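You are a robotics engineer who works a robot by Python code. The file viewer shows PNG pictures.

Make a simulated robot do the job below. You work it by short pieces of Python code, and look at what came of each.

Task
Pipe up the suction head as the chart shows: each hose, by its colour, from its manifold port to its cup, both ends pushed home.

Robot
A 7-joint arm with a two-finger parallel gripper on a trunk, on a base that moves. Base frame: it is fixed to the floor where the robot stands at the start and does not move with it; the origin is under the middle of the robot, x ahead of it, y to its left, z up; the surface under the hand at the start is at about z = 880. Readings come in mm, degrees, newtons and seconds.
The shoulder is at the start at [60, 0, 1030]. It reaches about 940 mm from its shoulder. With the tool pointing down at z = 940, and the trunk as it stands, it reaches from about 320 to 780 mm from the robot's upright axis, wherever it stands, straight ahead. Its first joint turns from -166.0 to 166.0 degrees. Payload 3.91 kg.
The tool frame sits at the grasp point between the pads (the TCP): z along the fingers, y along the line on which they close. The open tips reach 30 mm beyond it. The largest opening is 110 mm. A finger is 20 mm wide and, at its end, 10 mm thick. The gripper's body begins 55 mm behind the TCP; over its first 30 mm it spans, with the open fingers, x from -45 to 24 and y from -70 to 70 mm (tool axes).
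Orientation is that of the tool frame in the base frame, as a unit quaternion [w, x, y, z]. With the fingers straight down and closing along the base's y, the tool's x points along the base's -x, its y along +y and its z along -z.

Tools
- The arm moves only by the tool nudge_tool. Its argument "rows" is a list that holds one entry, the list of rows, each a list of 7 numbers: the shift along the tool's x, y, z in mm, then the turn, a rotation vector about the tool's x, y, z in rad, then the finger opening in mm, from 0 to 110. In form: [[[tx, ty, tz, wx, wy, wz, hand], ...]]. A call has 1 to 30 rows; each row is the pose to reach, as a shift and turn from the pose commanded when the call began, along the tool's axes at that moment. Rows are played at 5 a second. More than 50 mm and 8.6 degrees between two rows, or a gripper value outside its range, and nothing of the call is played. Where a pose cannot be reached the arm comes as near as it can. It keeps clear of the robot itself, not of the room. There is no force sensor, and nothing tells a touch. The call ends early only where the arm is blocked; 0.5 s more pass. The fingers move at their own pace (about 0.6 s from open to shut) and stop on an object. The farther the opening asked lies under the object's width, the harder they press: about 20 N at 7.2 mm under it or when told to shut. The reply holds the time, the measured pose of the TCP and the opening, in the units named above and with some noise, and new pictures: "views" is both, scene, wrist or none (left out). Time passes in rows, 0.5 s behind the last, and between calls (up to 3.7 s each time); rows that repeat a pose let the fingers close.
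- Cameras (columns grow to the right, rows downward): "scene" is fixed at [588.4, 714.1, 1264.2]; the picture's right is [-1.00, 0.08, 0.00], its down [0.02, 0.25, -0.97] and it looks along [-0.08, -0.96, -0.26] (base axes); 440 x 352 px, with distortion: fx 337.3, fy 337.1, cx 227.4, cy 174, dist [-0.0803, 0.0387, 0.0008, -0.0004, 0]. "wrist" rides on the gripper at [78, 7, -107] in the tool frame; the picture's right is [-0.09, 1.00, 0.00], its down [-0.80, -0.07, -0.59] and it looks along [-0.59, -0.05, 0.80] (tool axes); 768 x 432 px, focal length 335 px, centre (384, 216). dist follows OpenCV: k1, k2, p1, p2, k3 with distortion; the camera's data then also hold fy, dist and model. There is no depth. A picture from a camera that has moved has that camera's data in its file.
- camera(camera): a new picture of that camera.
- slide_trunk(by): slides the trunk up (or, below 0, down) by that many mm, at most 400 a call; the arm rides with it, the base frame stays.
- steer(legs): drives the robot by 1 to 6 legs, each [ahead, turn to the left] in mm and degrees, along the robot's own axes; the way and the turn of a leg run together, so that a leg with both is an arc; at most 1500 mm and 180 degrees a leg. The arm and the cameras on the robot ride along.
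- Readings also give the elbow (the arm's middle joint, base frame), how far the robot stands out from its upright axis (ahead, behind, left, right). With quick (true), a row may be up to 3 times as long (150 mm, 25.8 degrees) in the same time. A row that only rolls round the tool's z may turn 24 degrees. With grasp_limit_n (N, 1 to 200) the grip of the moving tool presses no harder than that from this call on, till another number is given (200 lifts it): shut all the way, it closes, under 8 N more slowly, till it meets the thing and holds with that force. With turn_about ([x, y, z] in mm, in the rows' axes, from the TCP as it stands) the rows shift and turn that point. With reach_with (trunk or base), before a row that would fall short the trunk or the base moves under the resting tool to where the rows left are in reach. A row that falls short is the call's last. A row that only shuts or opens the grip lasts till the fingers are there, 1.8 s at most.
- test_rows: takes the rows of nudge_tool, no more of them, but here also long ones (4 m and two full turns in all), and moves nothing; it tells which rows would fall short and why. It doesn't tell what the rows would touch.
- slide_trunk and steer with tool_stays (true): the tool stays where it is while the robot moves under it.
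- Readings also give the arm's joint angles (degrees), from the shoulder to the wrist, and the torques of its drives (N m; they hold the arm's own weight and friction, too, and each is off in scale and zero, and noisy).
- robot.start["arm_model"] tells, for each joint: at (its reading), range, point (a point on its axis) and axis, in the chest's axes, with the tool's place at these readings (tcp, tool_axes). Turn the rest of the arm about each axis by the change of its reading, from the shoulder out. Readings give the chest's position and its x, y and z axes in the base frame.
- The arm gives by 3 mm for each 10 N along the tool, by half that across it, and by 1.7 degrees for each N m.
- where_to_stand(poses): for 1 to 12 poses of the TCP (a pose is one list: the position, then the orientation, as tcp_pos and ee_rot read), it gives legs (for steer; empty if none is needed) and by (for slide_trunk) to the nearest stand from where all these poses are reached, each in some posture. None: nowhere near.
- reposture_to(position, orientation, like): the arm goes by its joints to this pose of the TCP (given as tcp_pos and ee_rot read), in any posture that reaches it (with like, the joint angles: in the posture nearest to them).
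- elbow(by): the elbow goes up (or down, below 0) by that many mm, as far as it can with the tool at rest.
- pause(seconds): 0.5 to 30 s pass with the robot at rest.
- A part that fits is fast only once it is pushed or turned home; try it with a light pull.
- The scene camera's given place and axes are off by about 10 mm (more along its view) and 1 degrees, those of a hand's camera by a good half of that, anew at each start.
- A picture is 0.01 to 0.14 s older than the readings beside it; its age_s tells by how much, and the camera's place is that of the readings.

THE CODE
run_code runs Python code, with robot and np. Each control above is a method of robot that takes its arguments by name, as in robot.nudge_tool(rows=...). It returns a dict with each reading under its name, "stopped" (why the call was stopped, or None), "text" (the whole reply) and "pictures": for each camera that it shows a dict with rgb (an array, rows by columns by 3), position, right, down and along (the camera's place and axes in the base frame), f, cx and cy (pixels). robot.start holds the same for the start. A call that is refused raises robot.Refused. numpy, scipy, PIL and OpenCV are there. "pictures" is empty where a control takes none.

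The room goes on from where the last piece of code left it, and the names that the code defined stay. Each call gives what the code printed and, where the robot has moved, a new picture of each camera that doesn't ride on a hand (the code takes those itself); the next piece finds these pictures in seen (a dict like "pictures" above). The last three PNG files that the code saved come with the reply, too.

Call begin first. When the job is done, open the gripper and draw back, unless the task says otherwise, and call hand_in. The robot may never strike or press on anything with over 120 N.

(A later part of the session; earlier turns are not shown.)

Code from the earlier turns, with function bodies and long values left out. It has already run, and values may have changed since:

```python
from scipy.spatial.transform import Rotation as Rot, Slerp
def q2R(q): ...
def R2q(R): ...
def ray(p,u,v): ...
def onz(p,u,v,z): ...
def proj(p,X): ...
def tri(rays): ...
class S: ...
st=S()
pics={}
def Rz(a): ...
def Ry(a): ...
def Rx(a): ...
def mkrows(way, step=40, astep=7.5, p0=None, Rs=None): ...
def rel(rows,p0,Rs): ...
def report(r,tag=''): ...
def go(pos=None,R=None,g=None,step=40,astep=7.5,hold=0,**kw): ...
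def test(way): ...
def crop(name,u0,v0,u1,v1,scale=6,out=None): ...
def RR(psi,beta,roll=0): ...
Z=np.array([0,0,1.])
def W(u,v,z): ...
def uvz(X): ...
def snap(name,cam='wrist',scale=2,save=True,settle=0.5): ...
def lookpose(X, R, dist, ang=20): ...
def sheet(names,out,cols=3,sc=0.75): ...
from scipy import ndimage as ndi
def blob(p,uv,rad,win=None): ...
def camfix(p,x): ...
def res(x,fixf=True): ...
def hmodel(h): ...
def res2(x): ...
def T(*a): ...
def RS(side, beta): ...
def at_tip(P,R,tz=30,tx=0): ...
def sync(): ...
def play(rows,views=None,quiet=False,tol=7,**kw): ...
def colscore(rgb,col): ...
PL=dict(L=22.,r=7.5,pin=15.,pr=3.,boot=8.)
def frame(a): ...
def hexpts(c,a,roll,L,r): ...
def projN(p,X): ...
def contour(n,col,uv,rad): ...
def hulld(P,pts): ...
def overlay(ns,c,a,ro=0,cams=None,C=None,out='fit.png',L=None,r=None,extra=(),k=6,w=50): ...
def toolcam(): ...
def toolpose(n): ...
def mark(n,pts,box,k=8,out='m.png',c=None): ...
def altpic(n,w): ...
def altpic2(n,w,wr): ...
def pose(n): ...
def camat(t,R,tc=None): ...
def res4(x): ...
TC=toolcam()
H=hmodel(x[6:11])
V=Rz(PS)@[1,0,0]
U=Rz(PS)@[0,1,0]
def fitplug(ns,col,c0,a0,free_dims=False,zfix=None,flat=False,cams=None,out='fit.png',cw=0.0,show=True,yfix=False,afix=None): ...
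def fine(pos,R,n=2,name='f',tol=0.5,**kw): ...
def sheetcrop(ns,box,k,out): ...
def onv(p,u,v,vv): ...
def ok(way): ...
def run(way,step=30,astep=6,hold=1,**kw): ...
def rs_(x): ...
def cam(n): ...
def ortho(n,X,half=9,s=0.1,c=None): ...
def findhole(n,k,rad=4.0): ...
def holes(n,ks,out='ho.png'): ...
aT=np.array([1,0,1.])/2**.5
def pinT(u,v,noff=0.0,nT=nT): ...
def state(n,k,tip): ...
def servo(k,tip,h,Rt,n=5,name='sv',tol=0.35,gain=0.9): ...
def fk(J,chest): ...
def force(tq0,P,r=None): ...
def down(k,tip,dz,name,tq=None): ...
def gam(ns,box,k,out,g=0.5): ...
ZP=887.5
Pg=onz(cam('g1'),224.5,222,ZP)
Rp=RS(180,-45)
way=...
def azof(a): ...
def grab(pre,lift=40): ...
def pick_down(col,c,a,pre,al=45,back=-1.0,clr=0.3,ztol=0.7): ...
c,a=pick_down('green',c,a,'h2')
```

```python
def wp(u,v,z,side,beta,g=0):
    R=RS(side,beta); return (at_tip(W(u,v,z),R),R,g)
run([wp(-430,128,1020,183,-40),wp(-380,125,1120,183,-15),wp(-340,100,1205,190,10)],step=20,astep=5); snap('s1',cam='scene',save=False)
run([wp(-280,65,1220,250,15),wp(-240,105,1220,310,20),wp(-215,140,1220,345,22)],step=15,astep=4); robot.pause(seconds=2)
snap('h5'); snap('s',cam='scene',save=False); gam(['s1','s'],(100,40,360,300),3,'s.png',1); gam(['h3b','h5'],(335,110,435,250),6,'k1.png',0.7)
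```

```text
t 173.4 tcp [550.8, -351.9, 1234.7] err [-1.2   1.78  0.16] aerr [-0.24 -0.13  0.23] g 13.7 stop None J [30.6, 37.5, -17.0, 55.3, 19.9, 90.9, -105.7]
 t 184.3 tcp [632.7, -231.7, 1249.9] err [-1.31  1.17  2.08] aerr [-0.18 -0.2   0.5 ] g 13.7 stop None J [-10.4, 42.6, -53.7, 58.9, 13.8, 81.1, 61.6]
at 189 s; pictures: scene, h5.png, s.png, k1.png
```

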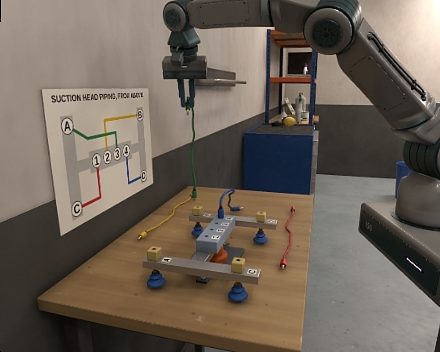

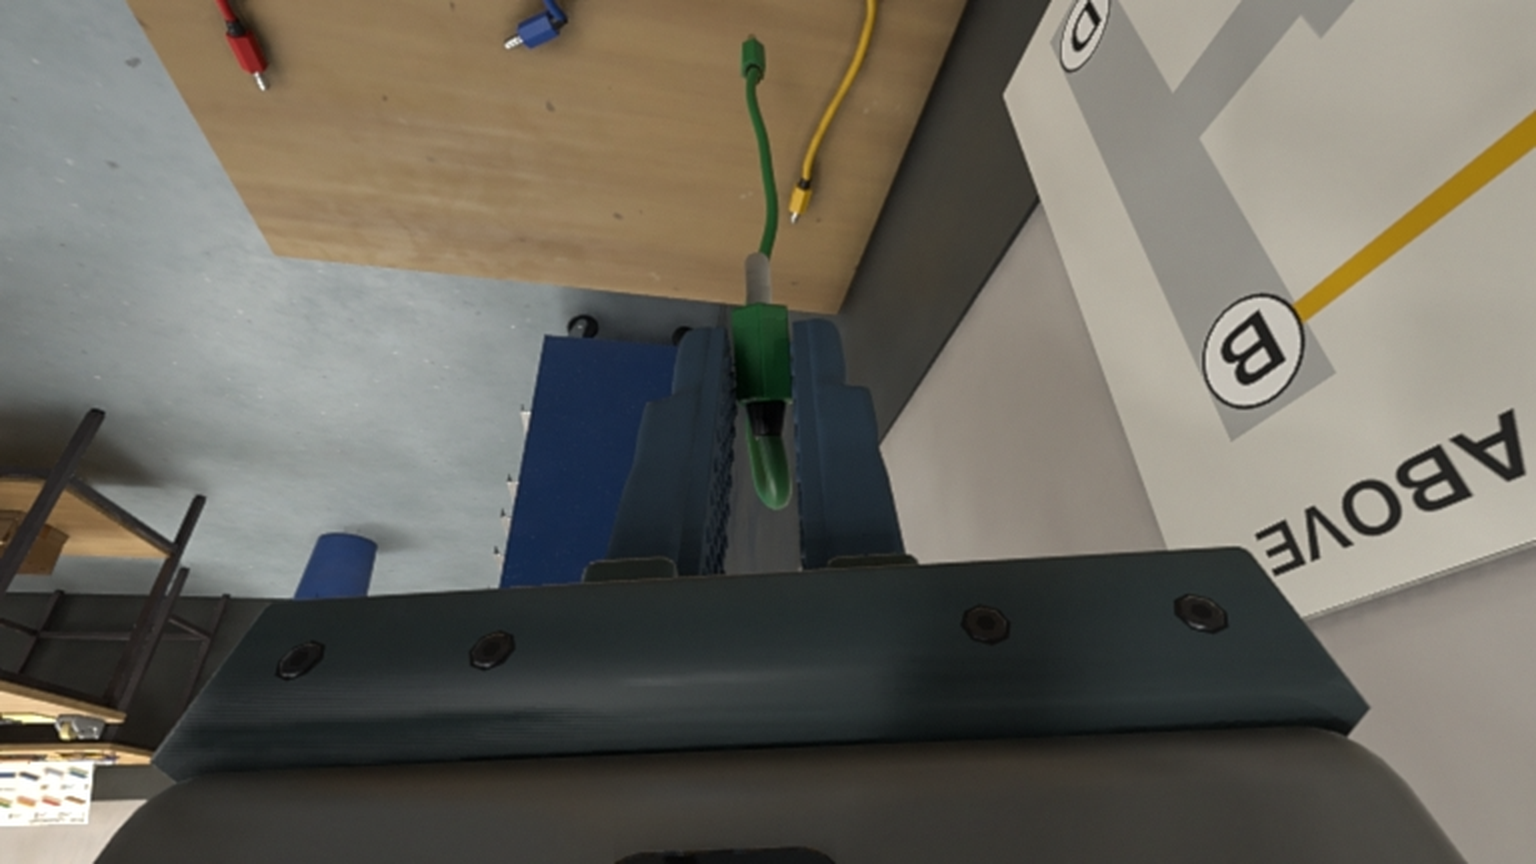

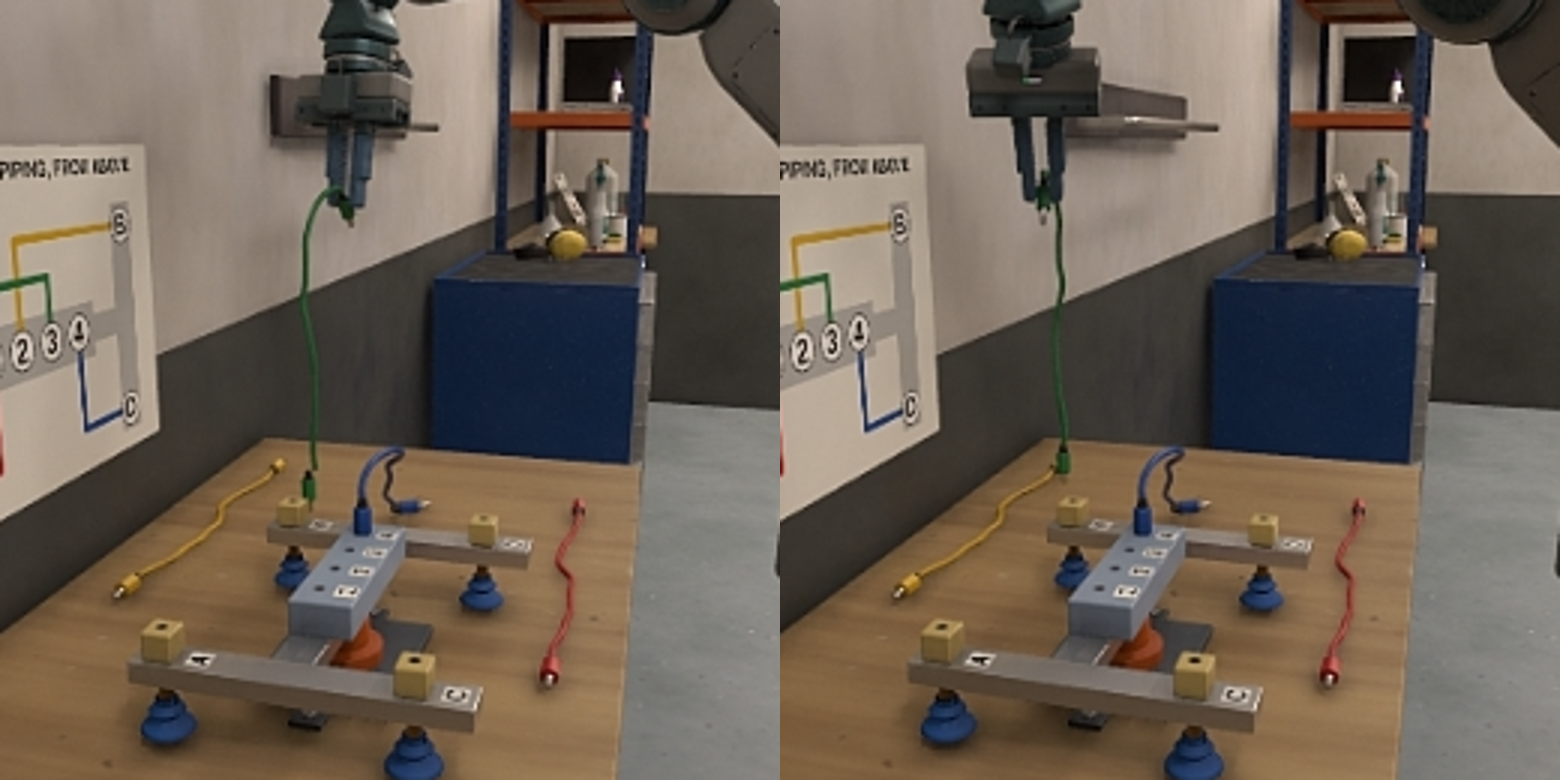

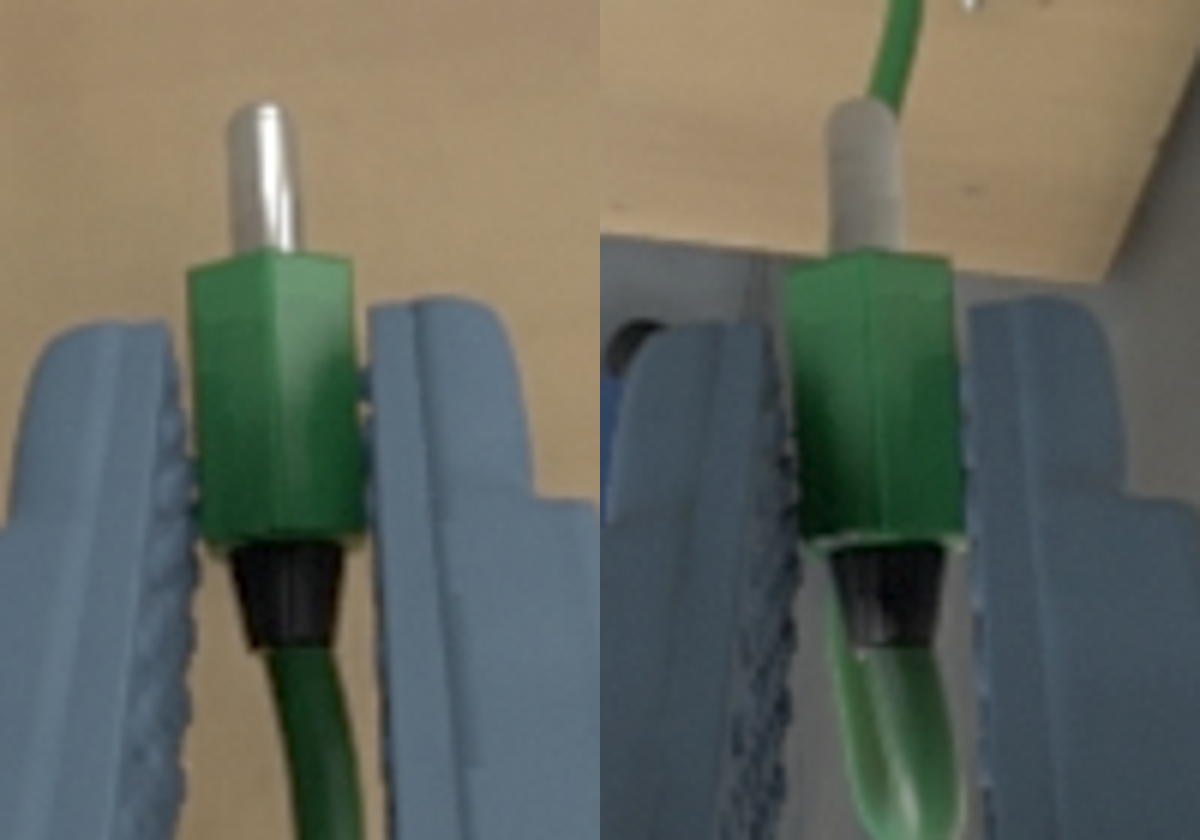

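```python
run([wp(-200,138,1185,343,25),wp(-140,140,1150,338,30),wp(-60,145,1110,330,36),wp(30,145,1075,320,41),wp(95,115,1045,312,45),wp(125,85,1015,310,45)],step=12,astep=4)
snap('h6'); snap('s',cam='scene',save=False); crop('s',60,80,320,340,4,'s.png'); gam(['h3b','h6'],(335,60,435,250),5,'k1.png',0.7)
```

```text
t 197.9 tcp [680.5, 112.9, 1034.2] err [-1.03 -0.51 -2.01] aerr [-0.26 -0.26  0.16] g 13.7 stop None J [-55.7, 59.9, -56.3, 83.1, 1.9, 44.4, 80.2]
at 199 s; pictures: scene, h6.png, s.png, k1.png
```

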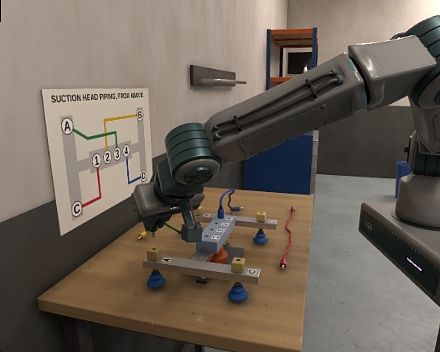

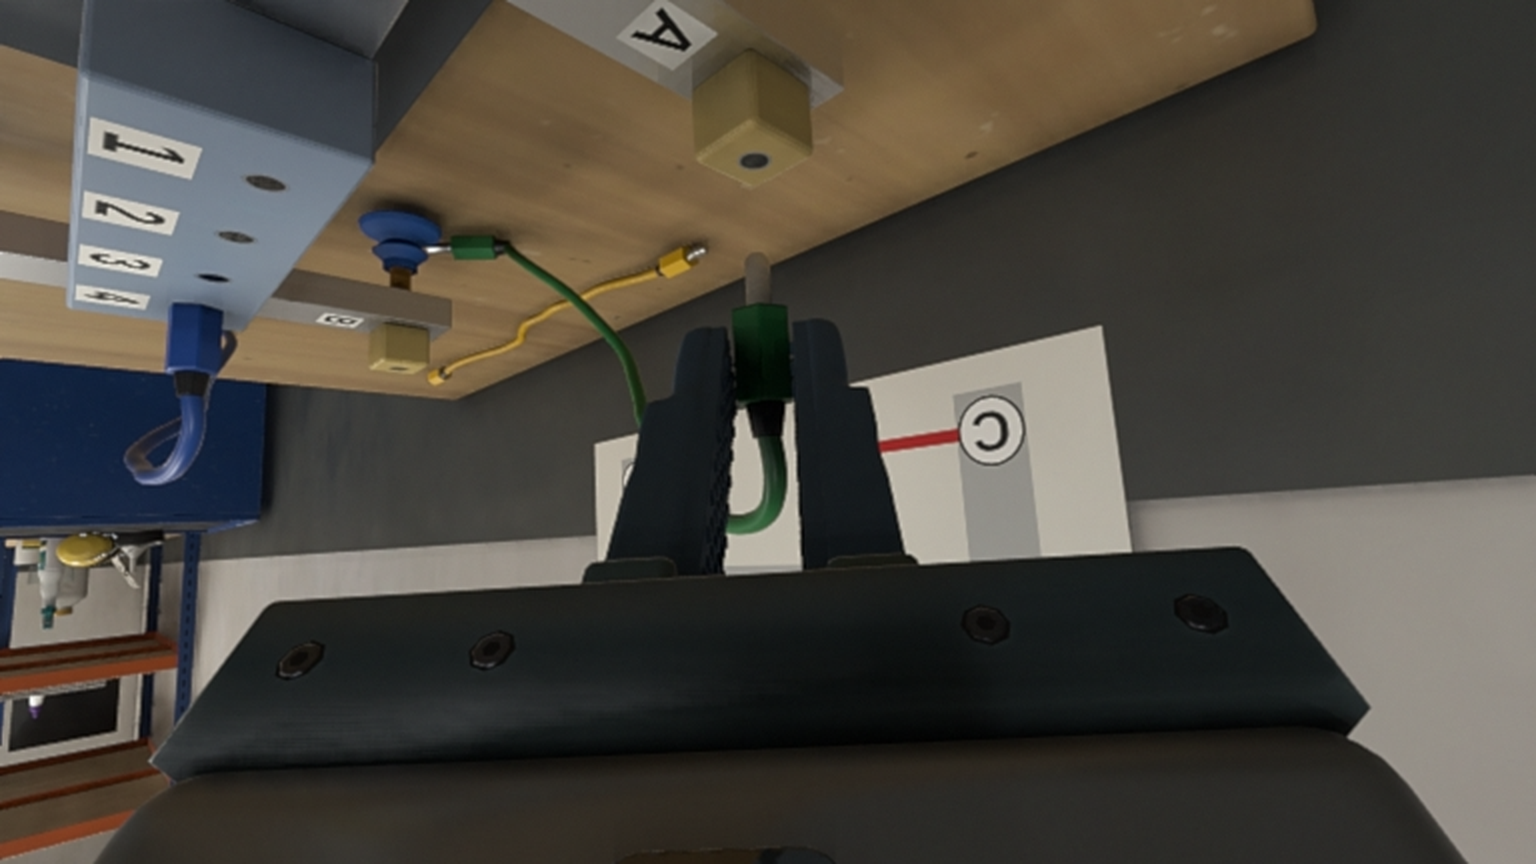

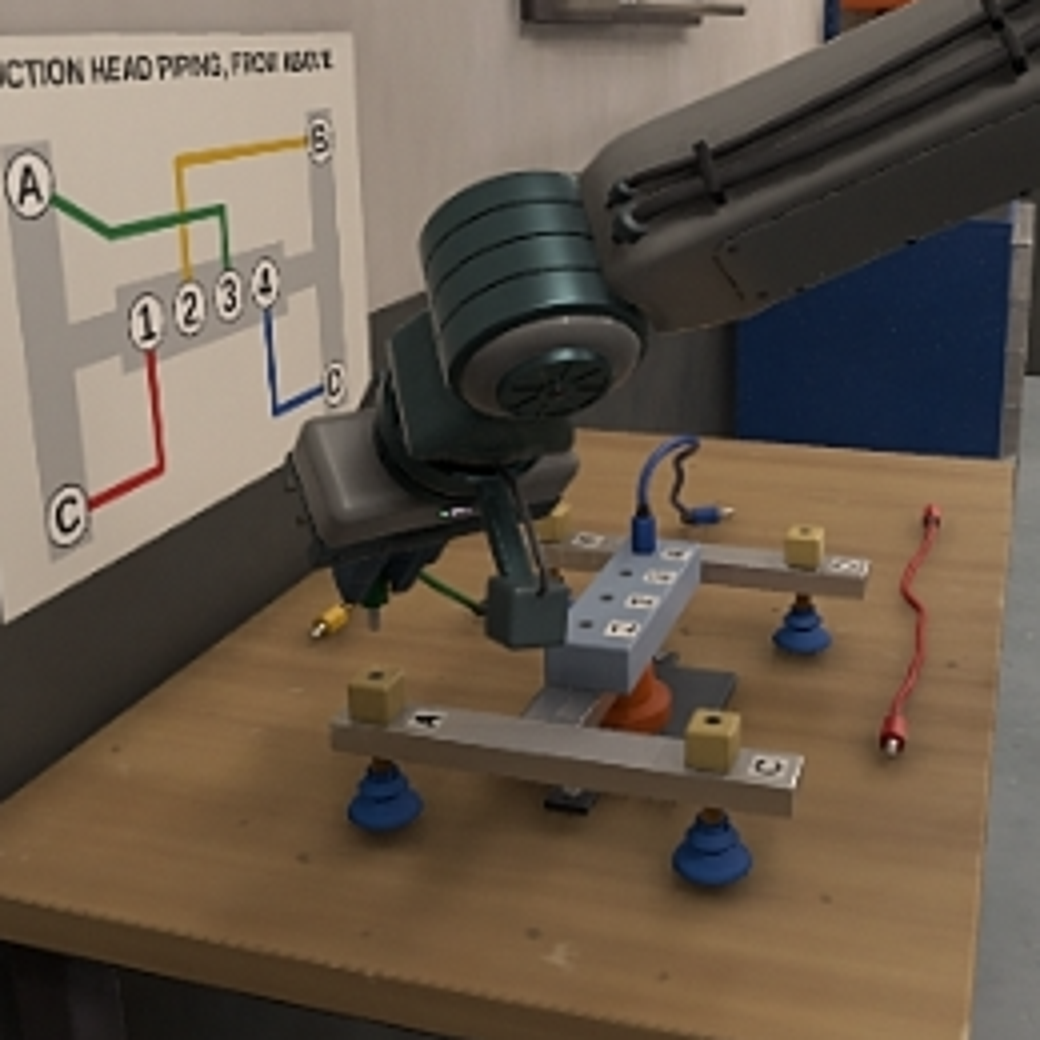

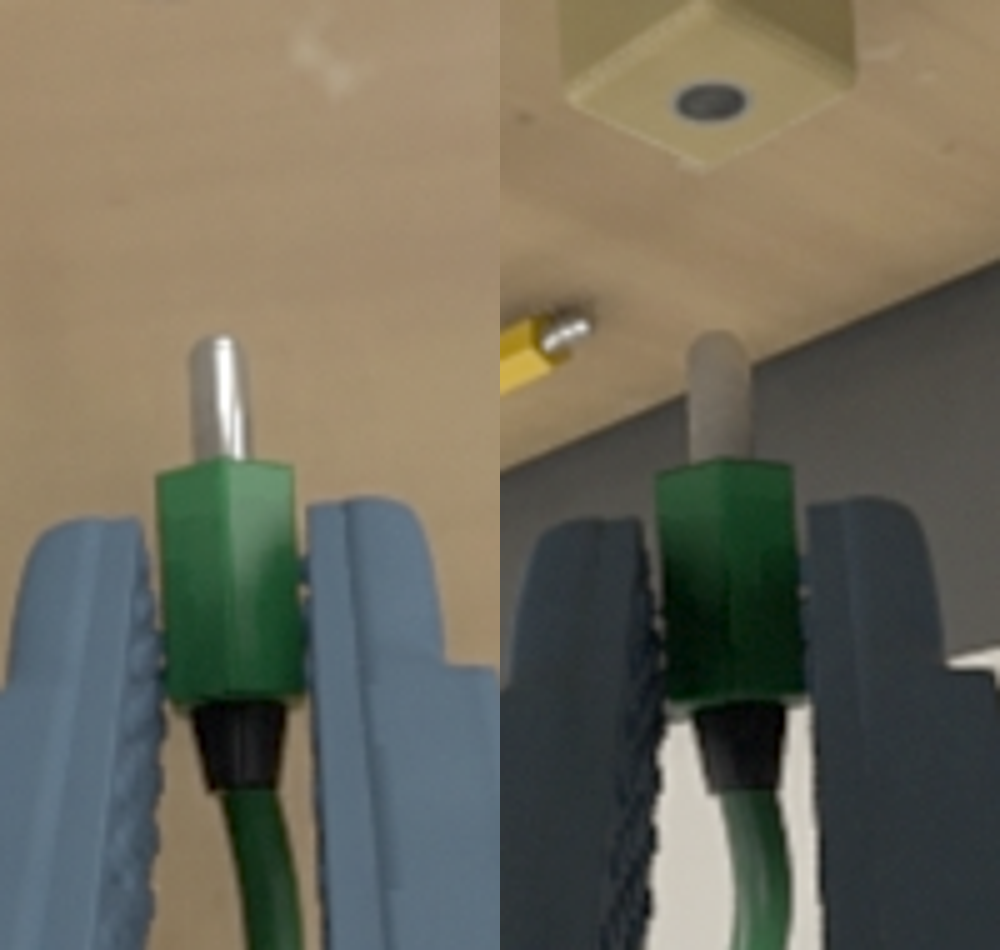

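```python
c6=cam('h6'); P1=onz(c6,248,122.5,ZP); P2=onz(c6,226,123.5,ZP); print(uvz((P1+P2)/2),azof(P2-P1),np.linalg.norm(P2-P1))
cf,af,_=fitplug(['h6'],'green',(P1+P2)/2,P2-P1,zfix=ZP,flat=True)
D=holes('h6',['A','p1','p2','p3'])
tip=pinT(378.3,125.8,-0.9); print(tip,(tip-[0,0,30])@aT)
```

```text
[-126.85  122.78  887.5 ] -134.95355316896433 24.25671203563287
c [-127.84  122.92  887.5 ] a(uvz) [-0.636, -0.772, -0.0] az -129.5 el -0.0 roll 7 L 21.00 r 7.40 mad 0.14
A score 55 3.3 (np.float64(-0.1), np.float64(-0.2)) [376.74  80.12]
p1 score 61 3.3 (np.float64(-0.6), np.float64(-0.4)) [132.53  91.23]
p2 score 51 3.6 (np.float64(-0.8), np.float64(-0.4)) [117.72 118.22]
p3 score 57 3.3 (np.float64(-1.2), np.float64(-0.4)) [106.47 138.7 ]
[19.06  0.17 47.79] 26.05533126868104
at 199 s; pictures: fit.png, ho.png
```

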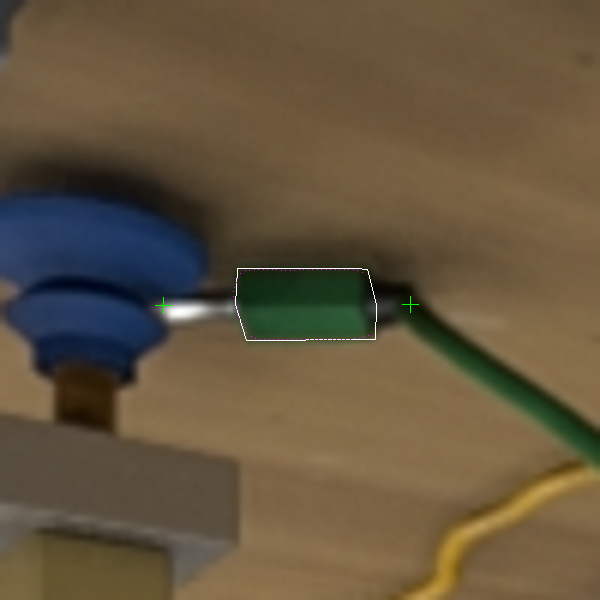

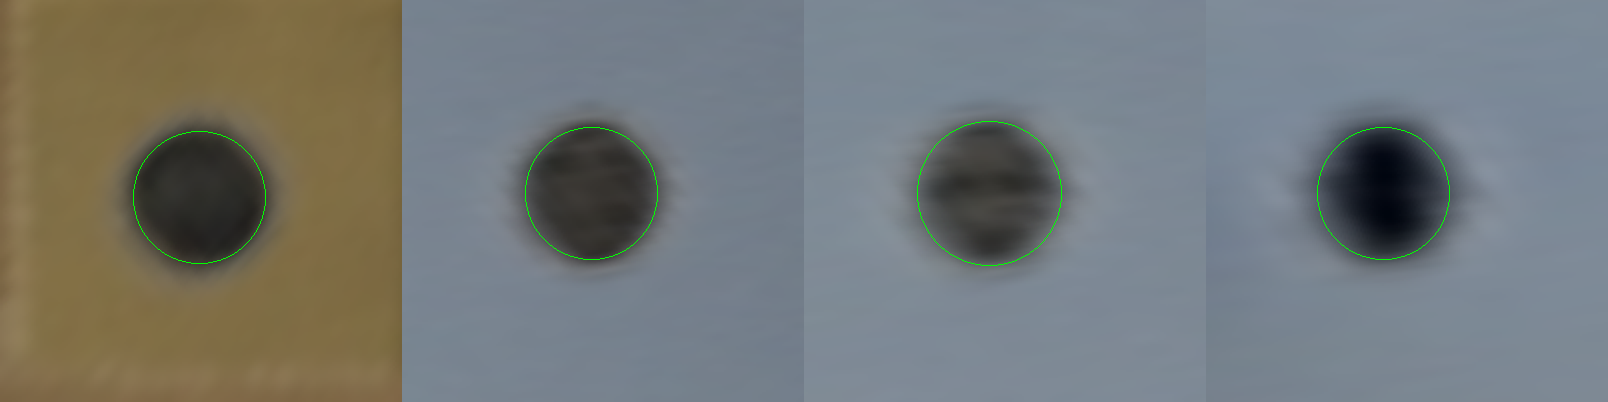

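```python
run([wp(150,150,1030,305,45),wp(185,190,1030,300,45)],step=12,astep=4); snap('h7')
run([wp(150,130,1030,305,45),wp(125,85,1012,310,45)],step=12,astep=4); snap('h8')
```

```text
t 201.9 tcp [794.9, 133.8, 1051.3] err [-2.49  0.2   0.09] aerr [-0.12 -0.18  0.09] g 13.7 stop None J [-39.8, 67.2, -49.4, 52.7, 2.5, 52.4, 70.6]
 t 205.9 tcp [679.9, 112.2, 1033.9] err [-1.63 -1.21  0.69] aerr [-0.1  -0.18  0.23] g 13.7 stop None J [-56.0, 60.1, -56.8, 83.3, 2.7, 44.2, 79.5]
at 207 s; pictures: scene, h7.png, h8.png
```

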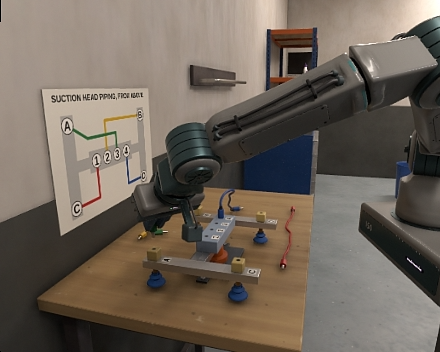

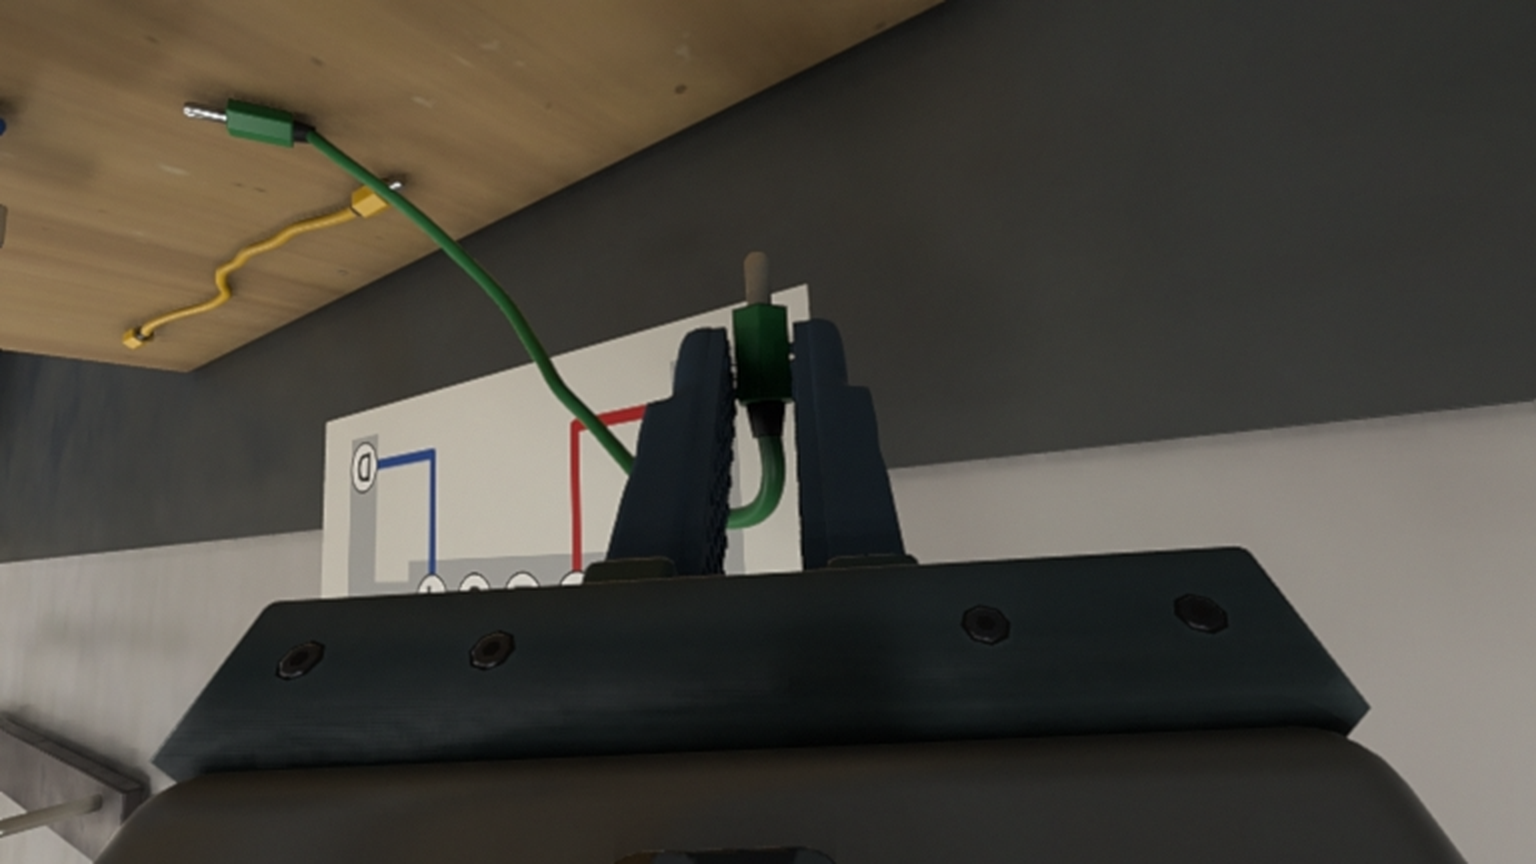

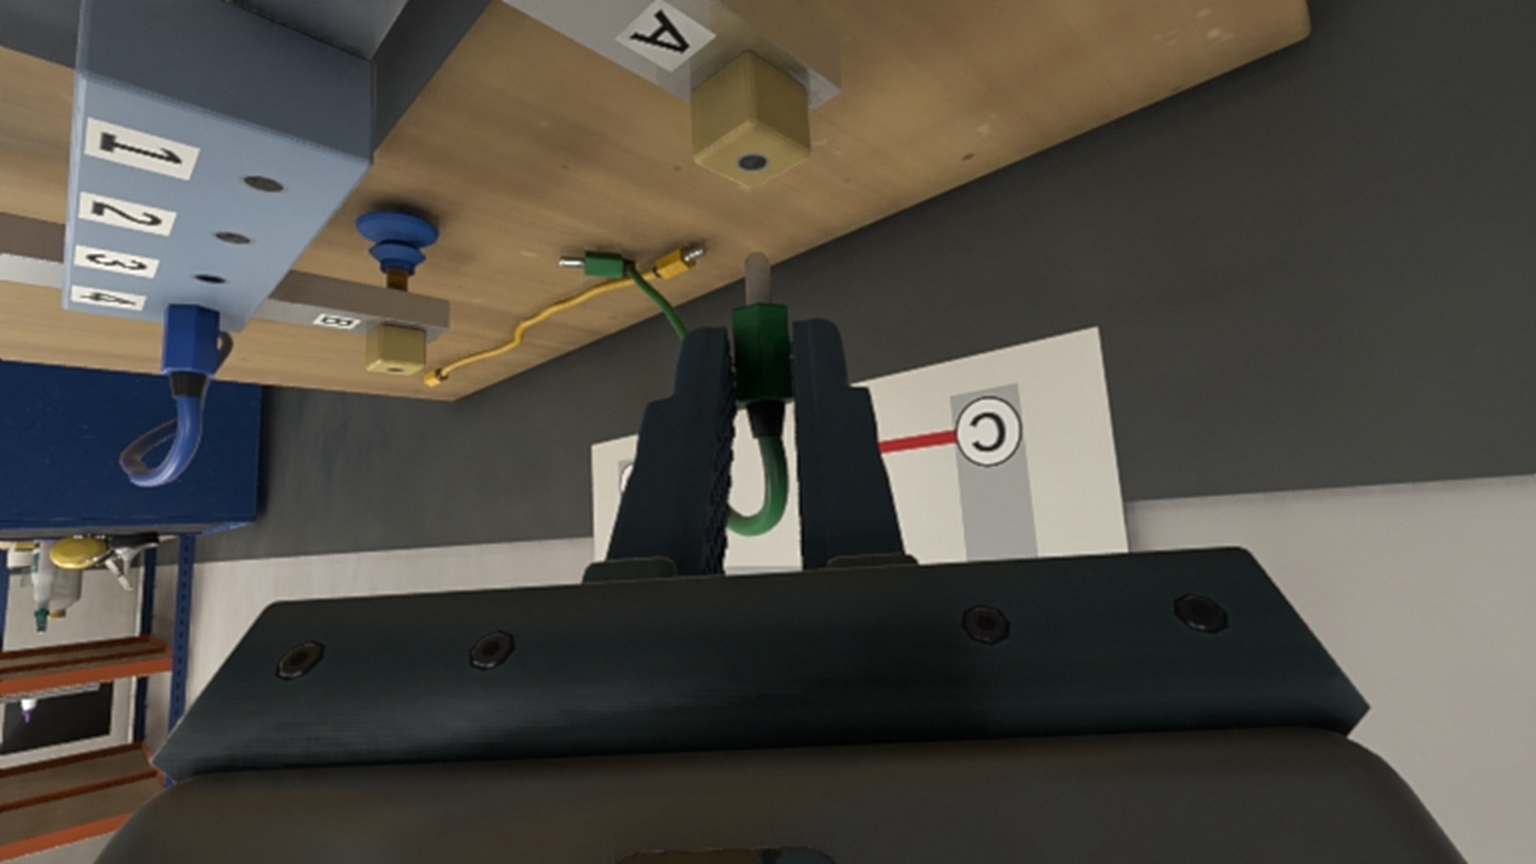

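```python
Ri=RS(310,45)
servo('A',tip,8,Ri,n=3); servo('A',tip,3,Ri,n=5)
tq0=np.array(st.last['joint torques'])
for i in range(3):
    e,F=down('A',tip,3,'d%d'%i)
    if i==0: tq0=np.array(st.last['joint torques'])
    if F[2]>9: break
gam(['sv']+['d%d'%j for j in range(i+1)],(345,100,415,230),6,'k1.png',0.7)
```

```text
pin-hole u 1.29 v -1.67 z 24.36 hole [-1.2  0.1] sc 52 ang [ 0.14  0.26 -0.41]
  pin-hole u -0.63 v 1.06 z 8.52 hole [ 0.2 -0.6] sc 48 ang [ 0.23  0.23 -0.43]
  pin-hole u -0.09 v -0.58 z 7.77 hole [-0.3  0.8] sc 50 ang [ 0.19  0.22 -0.41]
  pin-hole u 1.25 v -0.54 z 8.18 hole [-1.8  0.9] sc 44 ang [ 0.23  0.2  -0.41]
  pin-hole u 1.25 v -0.54 z 8.18 hole [-1.8  0.9] sc 44 ang [ 0.23  0.2  -0.41]
  pin-hole u 0.37 v -1.15 z 3.50 hole [-0.6  0.7] sc 41 ang [ 0.15  0.24 -0.43]
  pin-hole u -1.29 v 1.29 z 2.52 hole [ 0.4 -1.4] sc 41 ang [ 0.19  0.19 -0.39]
  pin-hole u 0.58 v 0.39 z 2.77 hole [-0.6  0.2] sc 41 ang [ 0.2   0.24 -0.41]
  pin-hole u 0.57 v -0.60 z 3.59 hole [0.1 0.1] sc 42 ang [ 0.2   0.22 -0.41]
  pin-hole u -1.68 v 1.33 z 1.43 hole [ 0.8 -1.2] sc 36 ang [ 0.22  0.22 -0.41]
d0 pin u -1.51 v -0.87 z -1.19 | cmd u -1.14 v 1.04 z 0.55 g 13.7 F [ 0.05 -0.23  0.04]
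d1 pin u -0.32 v 0.31 z -2.88 | cmd u -1.14 v 1.04 z -2.45 g 13.7 F [0.5  0.44 0.56]
d2 pin u -0.80 v 0.48 z -4.83 | cmd u -1.14 v 1.04 z -5.45 g 13.6 F [1.51 0.71 3.11]
at 220 s; pictures: scene, k1.png
```

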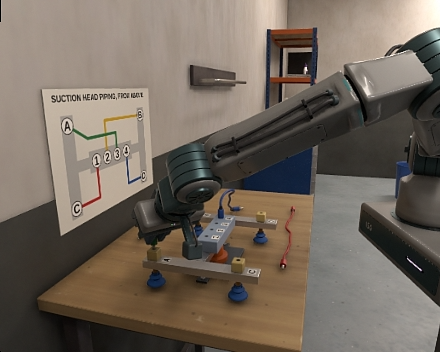

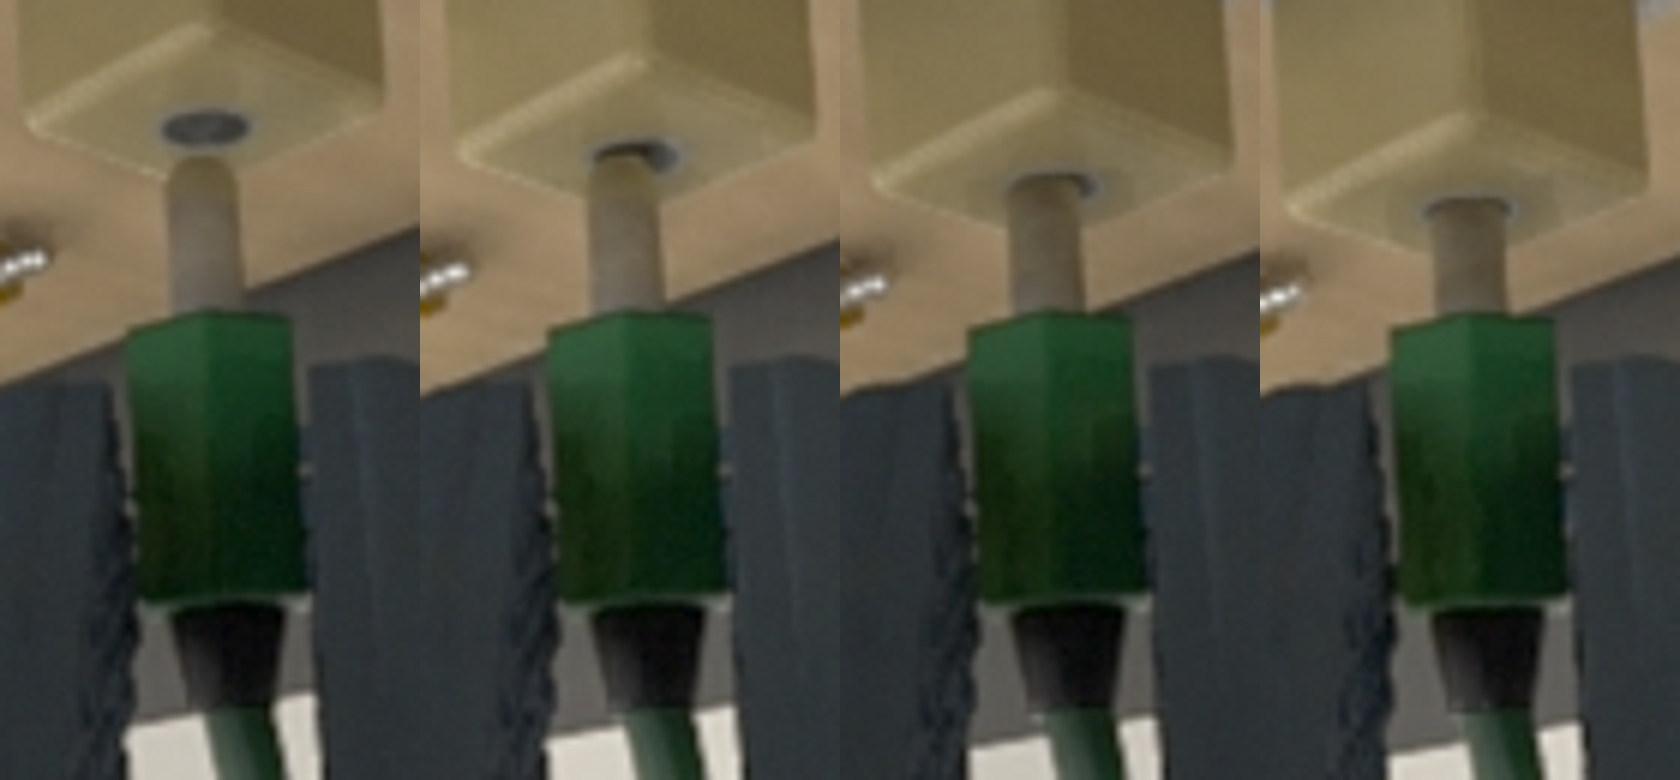

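```python
def slip(n,ref):
    def prof(m):
        a=pics[m]['rgb'][:,379:388].astype(float).sum(2).mean(1); a=np.log(a+15); return ndi.zoom(np.gradient(a),10,order=3)
    A_,B_=prof(ref),prof(n); w=slice(1900,2260); sc=[np.dot(A_[w],B_[w.start+s:w.stop+s]) for s in range(-60,130)]
    return (np.argmax(sc)-60)/10/2.3
def push(k,tip,ref,pre,step=2.5,fmax=27,n=10):
    ns=[]
    for i in range(n):
        nm='%s%d'%(pre,i); e,F=down(k,tip,step,nm); s_=slip(nm,ref); ns.append(nm); print('     slip %.1f depth %.1f'%(s_,-e[2]-s_))
        room=(tip-[0,0,30])@aT-7.07+e[2]
        if F[2]>fmax or np.hypot(F[0],F[1])>9 or room<0.8 or (-e[2]-s_>14.2 and F[2]>15): break
    return ns
ns=push('A',tip,'d2','e')
gam(ns[-4:],(345,100,415,230),6,'k1.png',0.7)
```

```text
e0 pin u -1.19 v 0.84 z -6.19 | cmd u -1.14 v 1.04 z -7.95 g 13.5 F [1.63 0.85 3.03]
     slip 0.0 depth 6.1
e1 pin u -0.46 v 0.97 z -7.91 | cmd u -1.14 v 1.04 z -10.45 g 13.5 F [1.32 0.49 5.92]
     slip 0.0 depth 7.9
e2 pin u -0.31 v 0.86 z -9.35 | cmd u -1.14 v 1.04 z -12.95 g 13.3 F [0.52 2.96 8.46]
     slip 0.0 depth 9.3
e3 pin u -0.33 v 0.64 z -10.49 | cmd u -1.14 v 1.04 z -15.45 g 13.3 F [ 0.62  0.6  12.42]
     slip 0.0 depth 10.4
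e4 pin u 0.02 v 0.94 z -14.07 | cmd u -1.14 v 1.04 z -17.95 g 13.3 F [ 1.3  -0.04 10.33]
     slip 0.0 depth 14.0
e5 pin u -0.08 v 0.42 z -14.49 | cmd u -1.14 v 1.04 z -20.45 g 13.3 F [ 1.2  -0.01 11.64]
     slip 0.0 depth 14.4
e6 pin u -0.04 v 0.27 z -17.32 | cmd u -1.14 v 1.04 z -22.95 g 13.3 F [ 1.35  0.49 15.13]
     slip 1.0 depth 16.3
at 227 s; pictures: scene, k1.png
```

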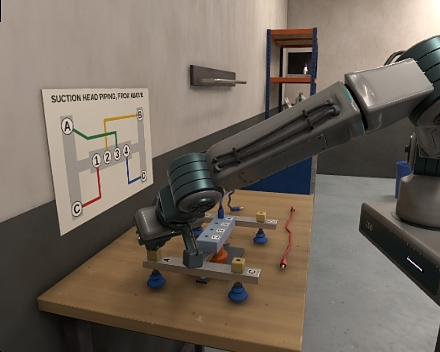

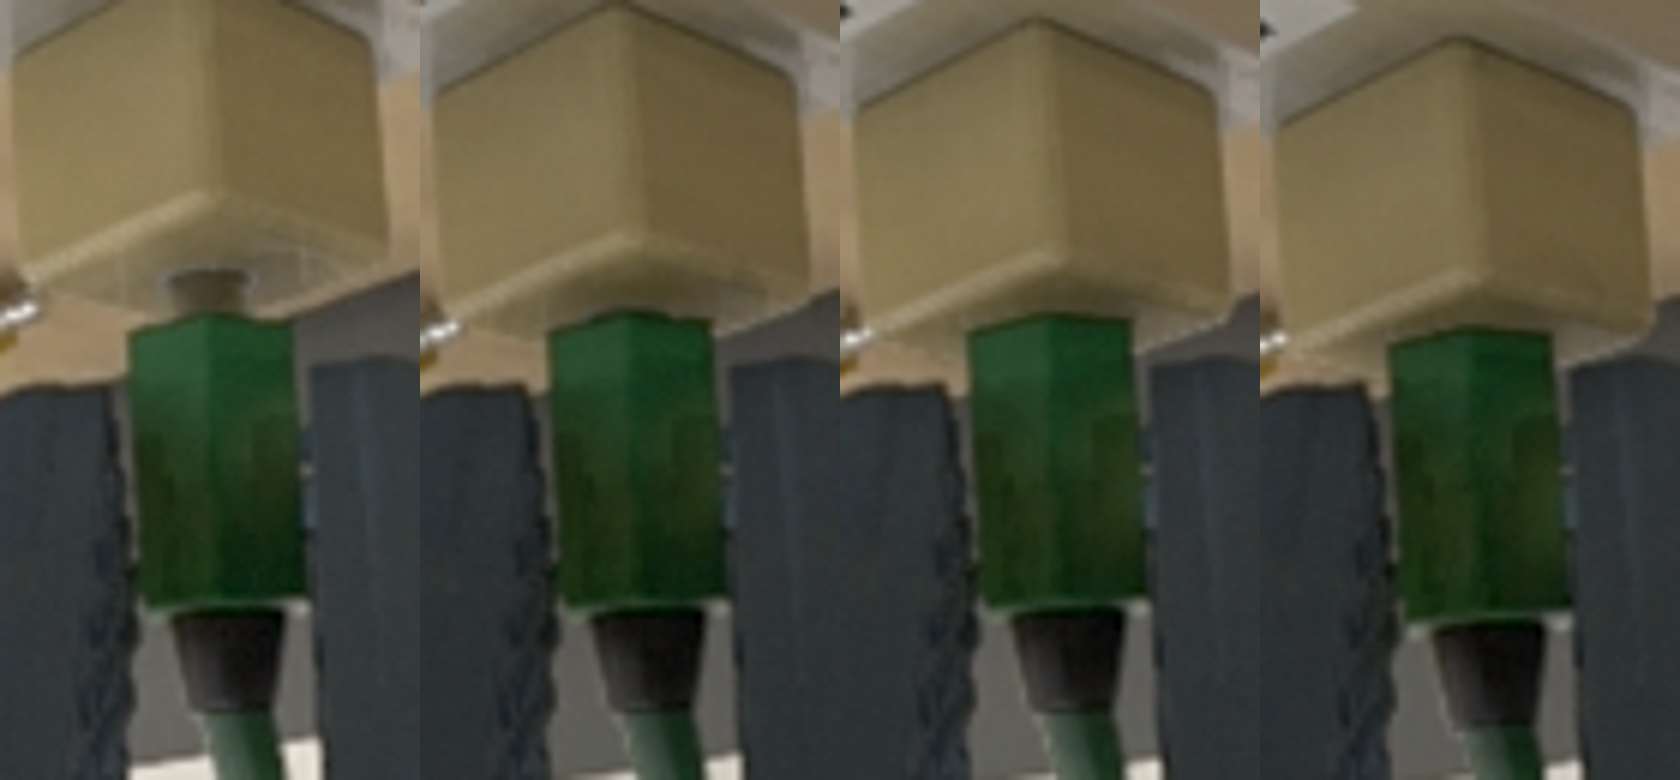

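```python
e,F=down('A',tip,1.5,'e7'); print(slip('e7','d2'))
def release(k,tip,pre):
    t,R=pose(list(pics)[-1]) if False else pose(st.lastname)
def unload(k,tip,e,pre):
    ec=st.pos+st.R@tip-H[k]; e2,F=down(k,tip,-(e[2]-ec[2])+1.0,pre+'u'); go(g=24,hold=2,quiet=True); go(st.pos+[0,0,3],quiet=True); snap(pre+'r',save=False)
unload('A',tip,e,'e')
gam(['e6','e7','eu','er'],(345,100,415,230),6,'k1.png',0.7)
```

```text
e7 pin u 0.37 v 0.78 z -18.67 | cmd u -1.14 v 1.04 z -24.45 g 13.3 F [ 2.35  1.1  15.17]
3.2173913043478266
eu pin u -0.23 v 0.55 z -18.42 | cmd u -1.14 v 1.04 z -19.67 g 13.3 F [1.56 0.21 3.82]
at 231 s; pictures: scene, k1.png
```

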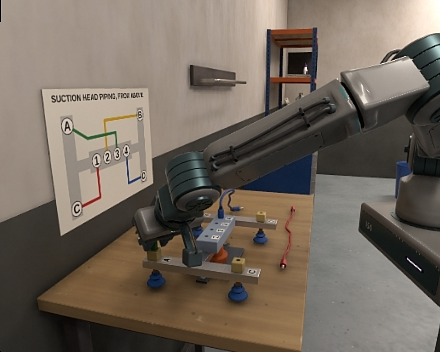

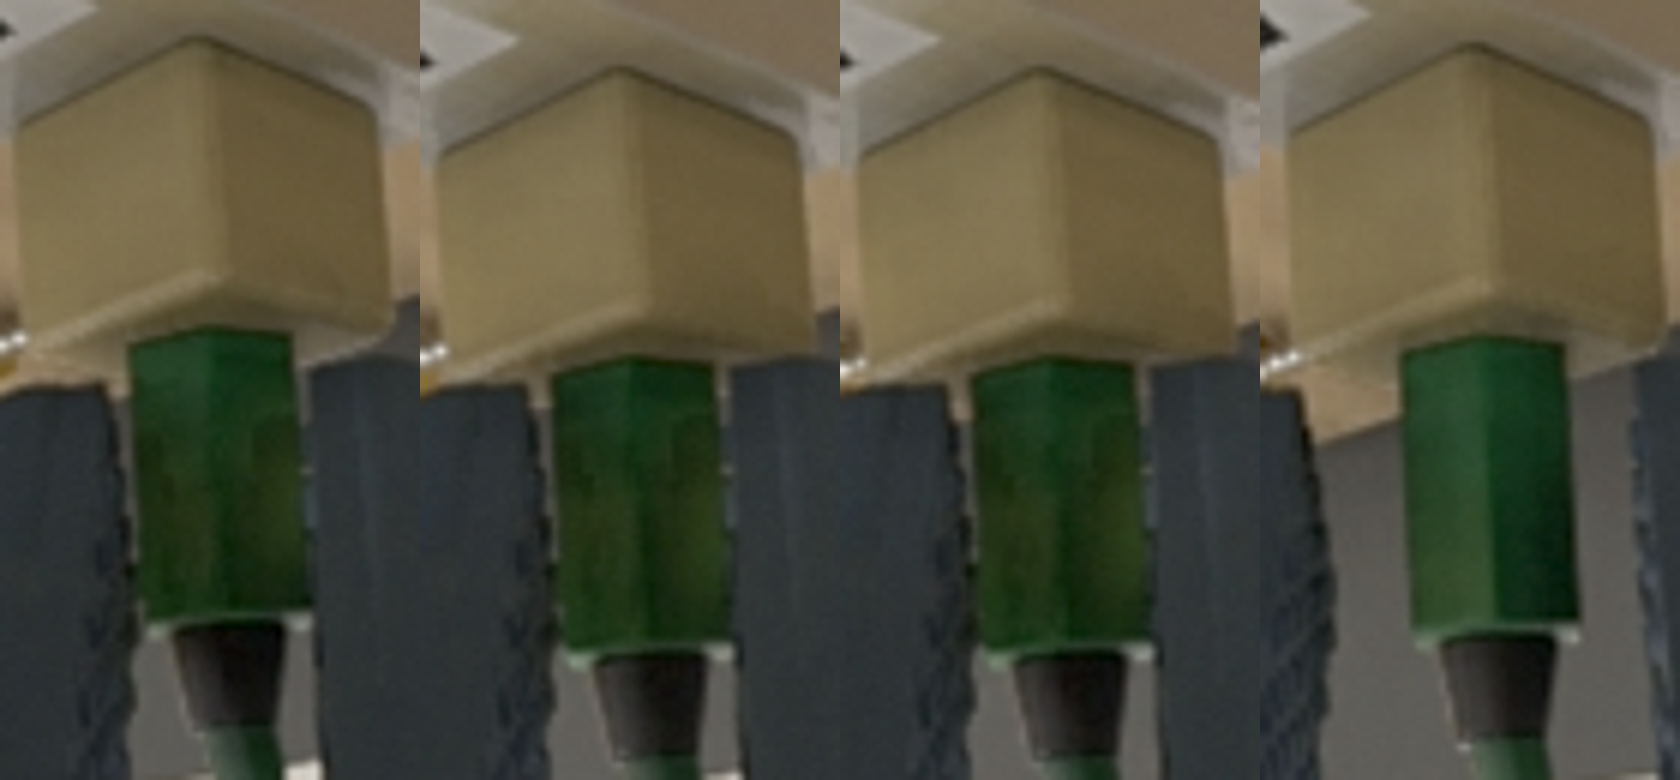

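```python
go(st.pos+[0,0,2],g=30,step=4,quiet=True); go(st.pos-st.R[:,2]*60,step=15,quiet=True); snap('i0')
run([wp(130,40,1130,300,35,40),wp(0,90,1120,250,10,40),wp(-85,150,1030,215,-5,40)]); snap('i1'); snap('s',cam='scene',save=False); crop('s',60,80,320,340,4,'s.png')
```

```text
t 238.6 tcp [687.7, -124.2, 1059.3] err [ 0.41 -1.23 -0.59] aerr [ 0.03 -0.29  0.02] g 40.4 stop None J [1.1, 49.6, -17.8, 62.3, 10.1, 72.8, -52.4]
at 239 s; pictures: scene, i0.png, i1.png, s.png
```

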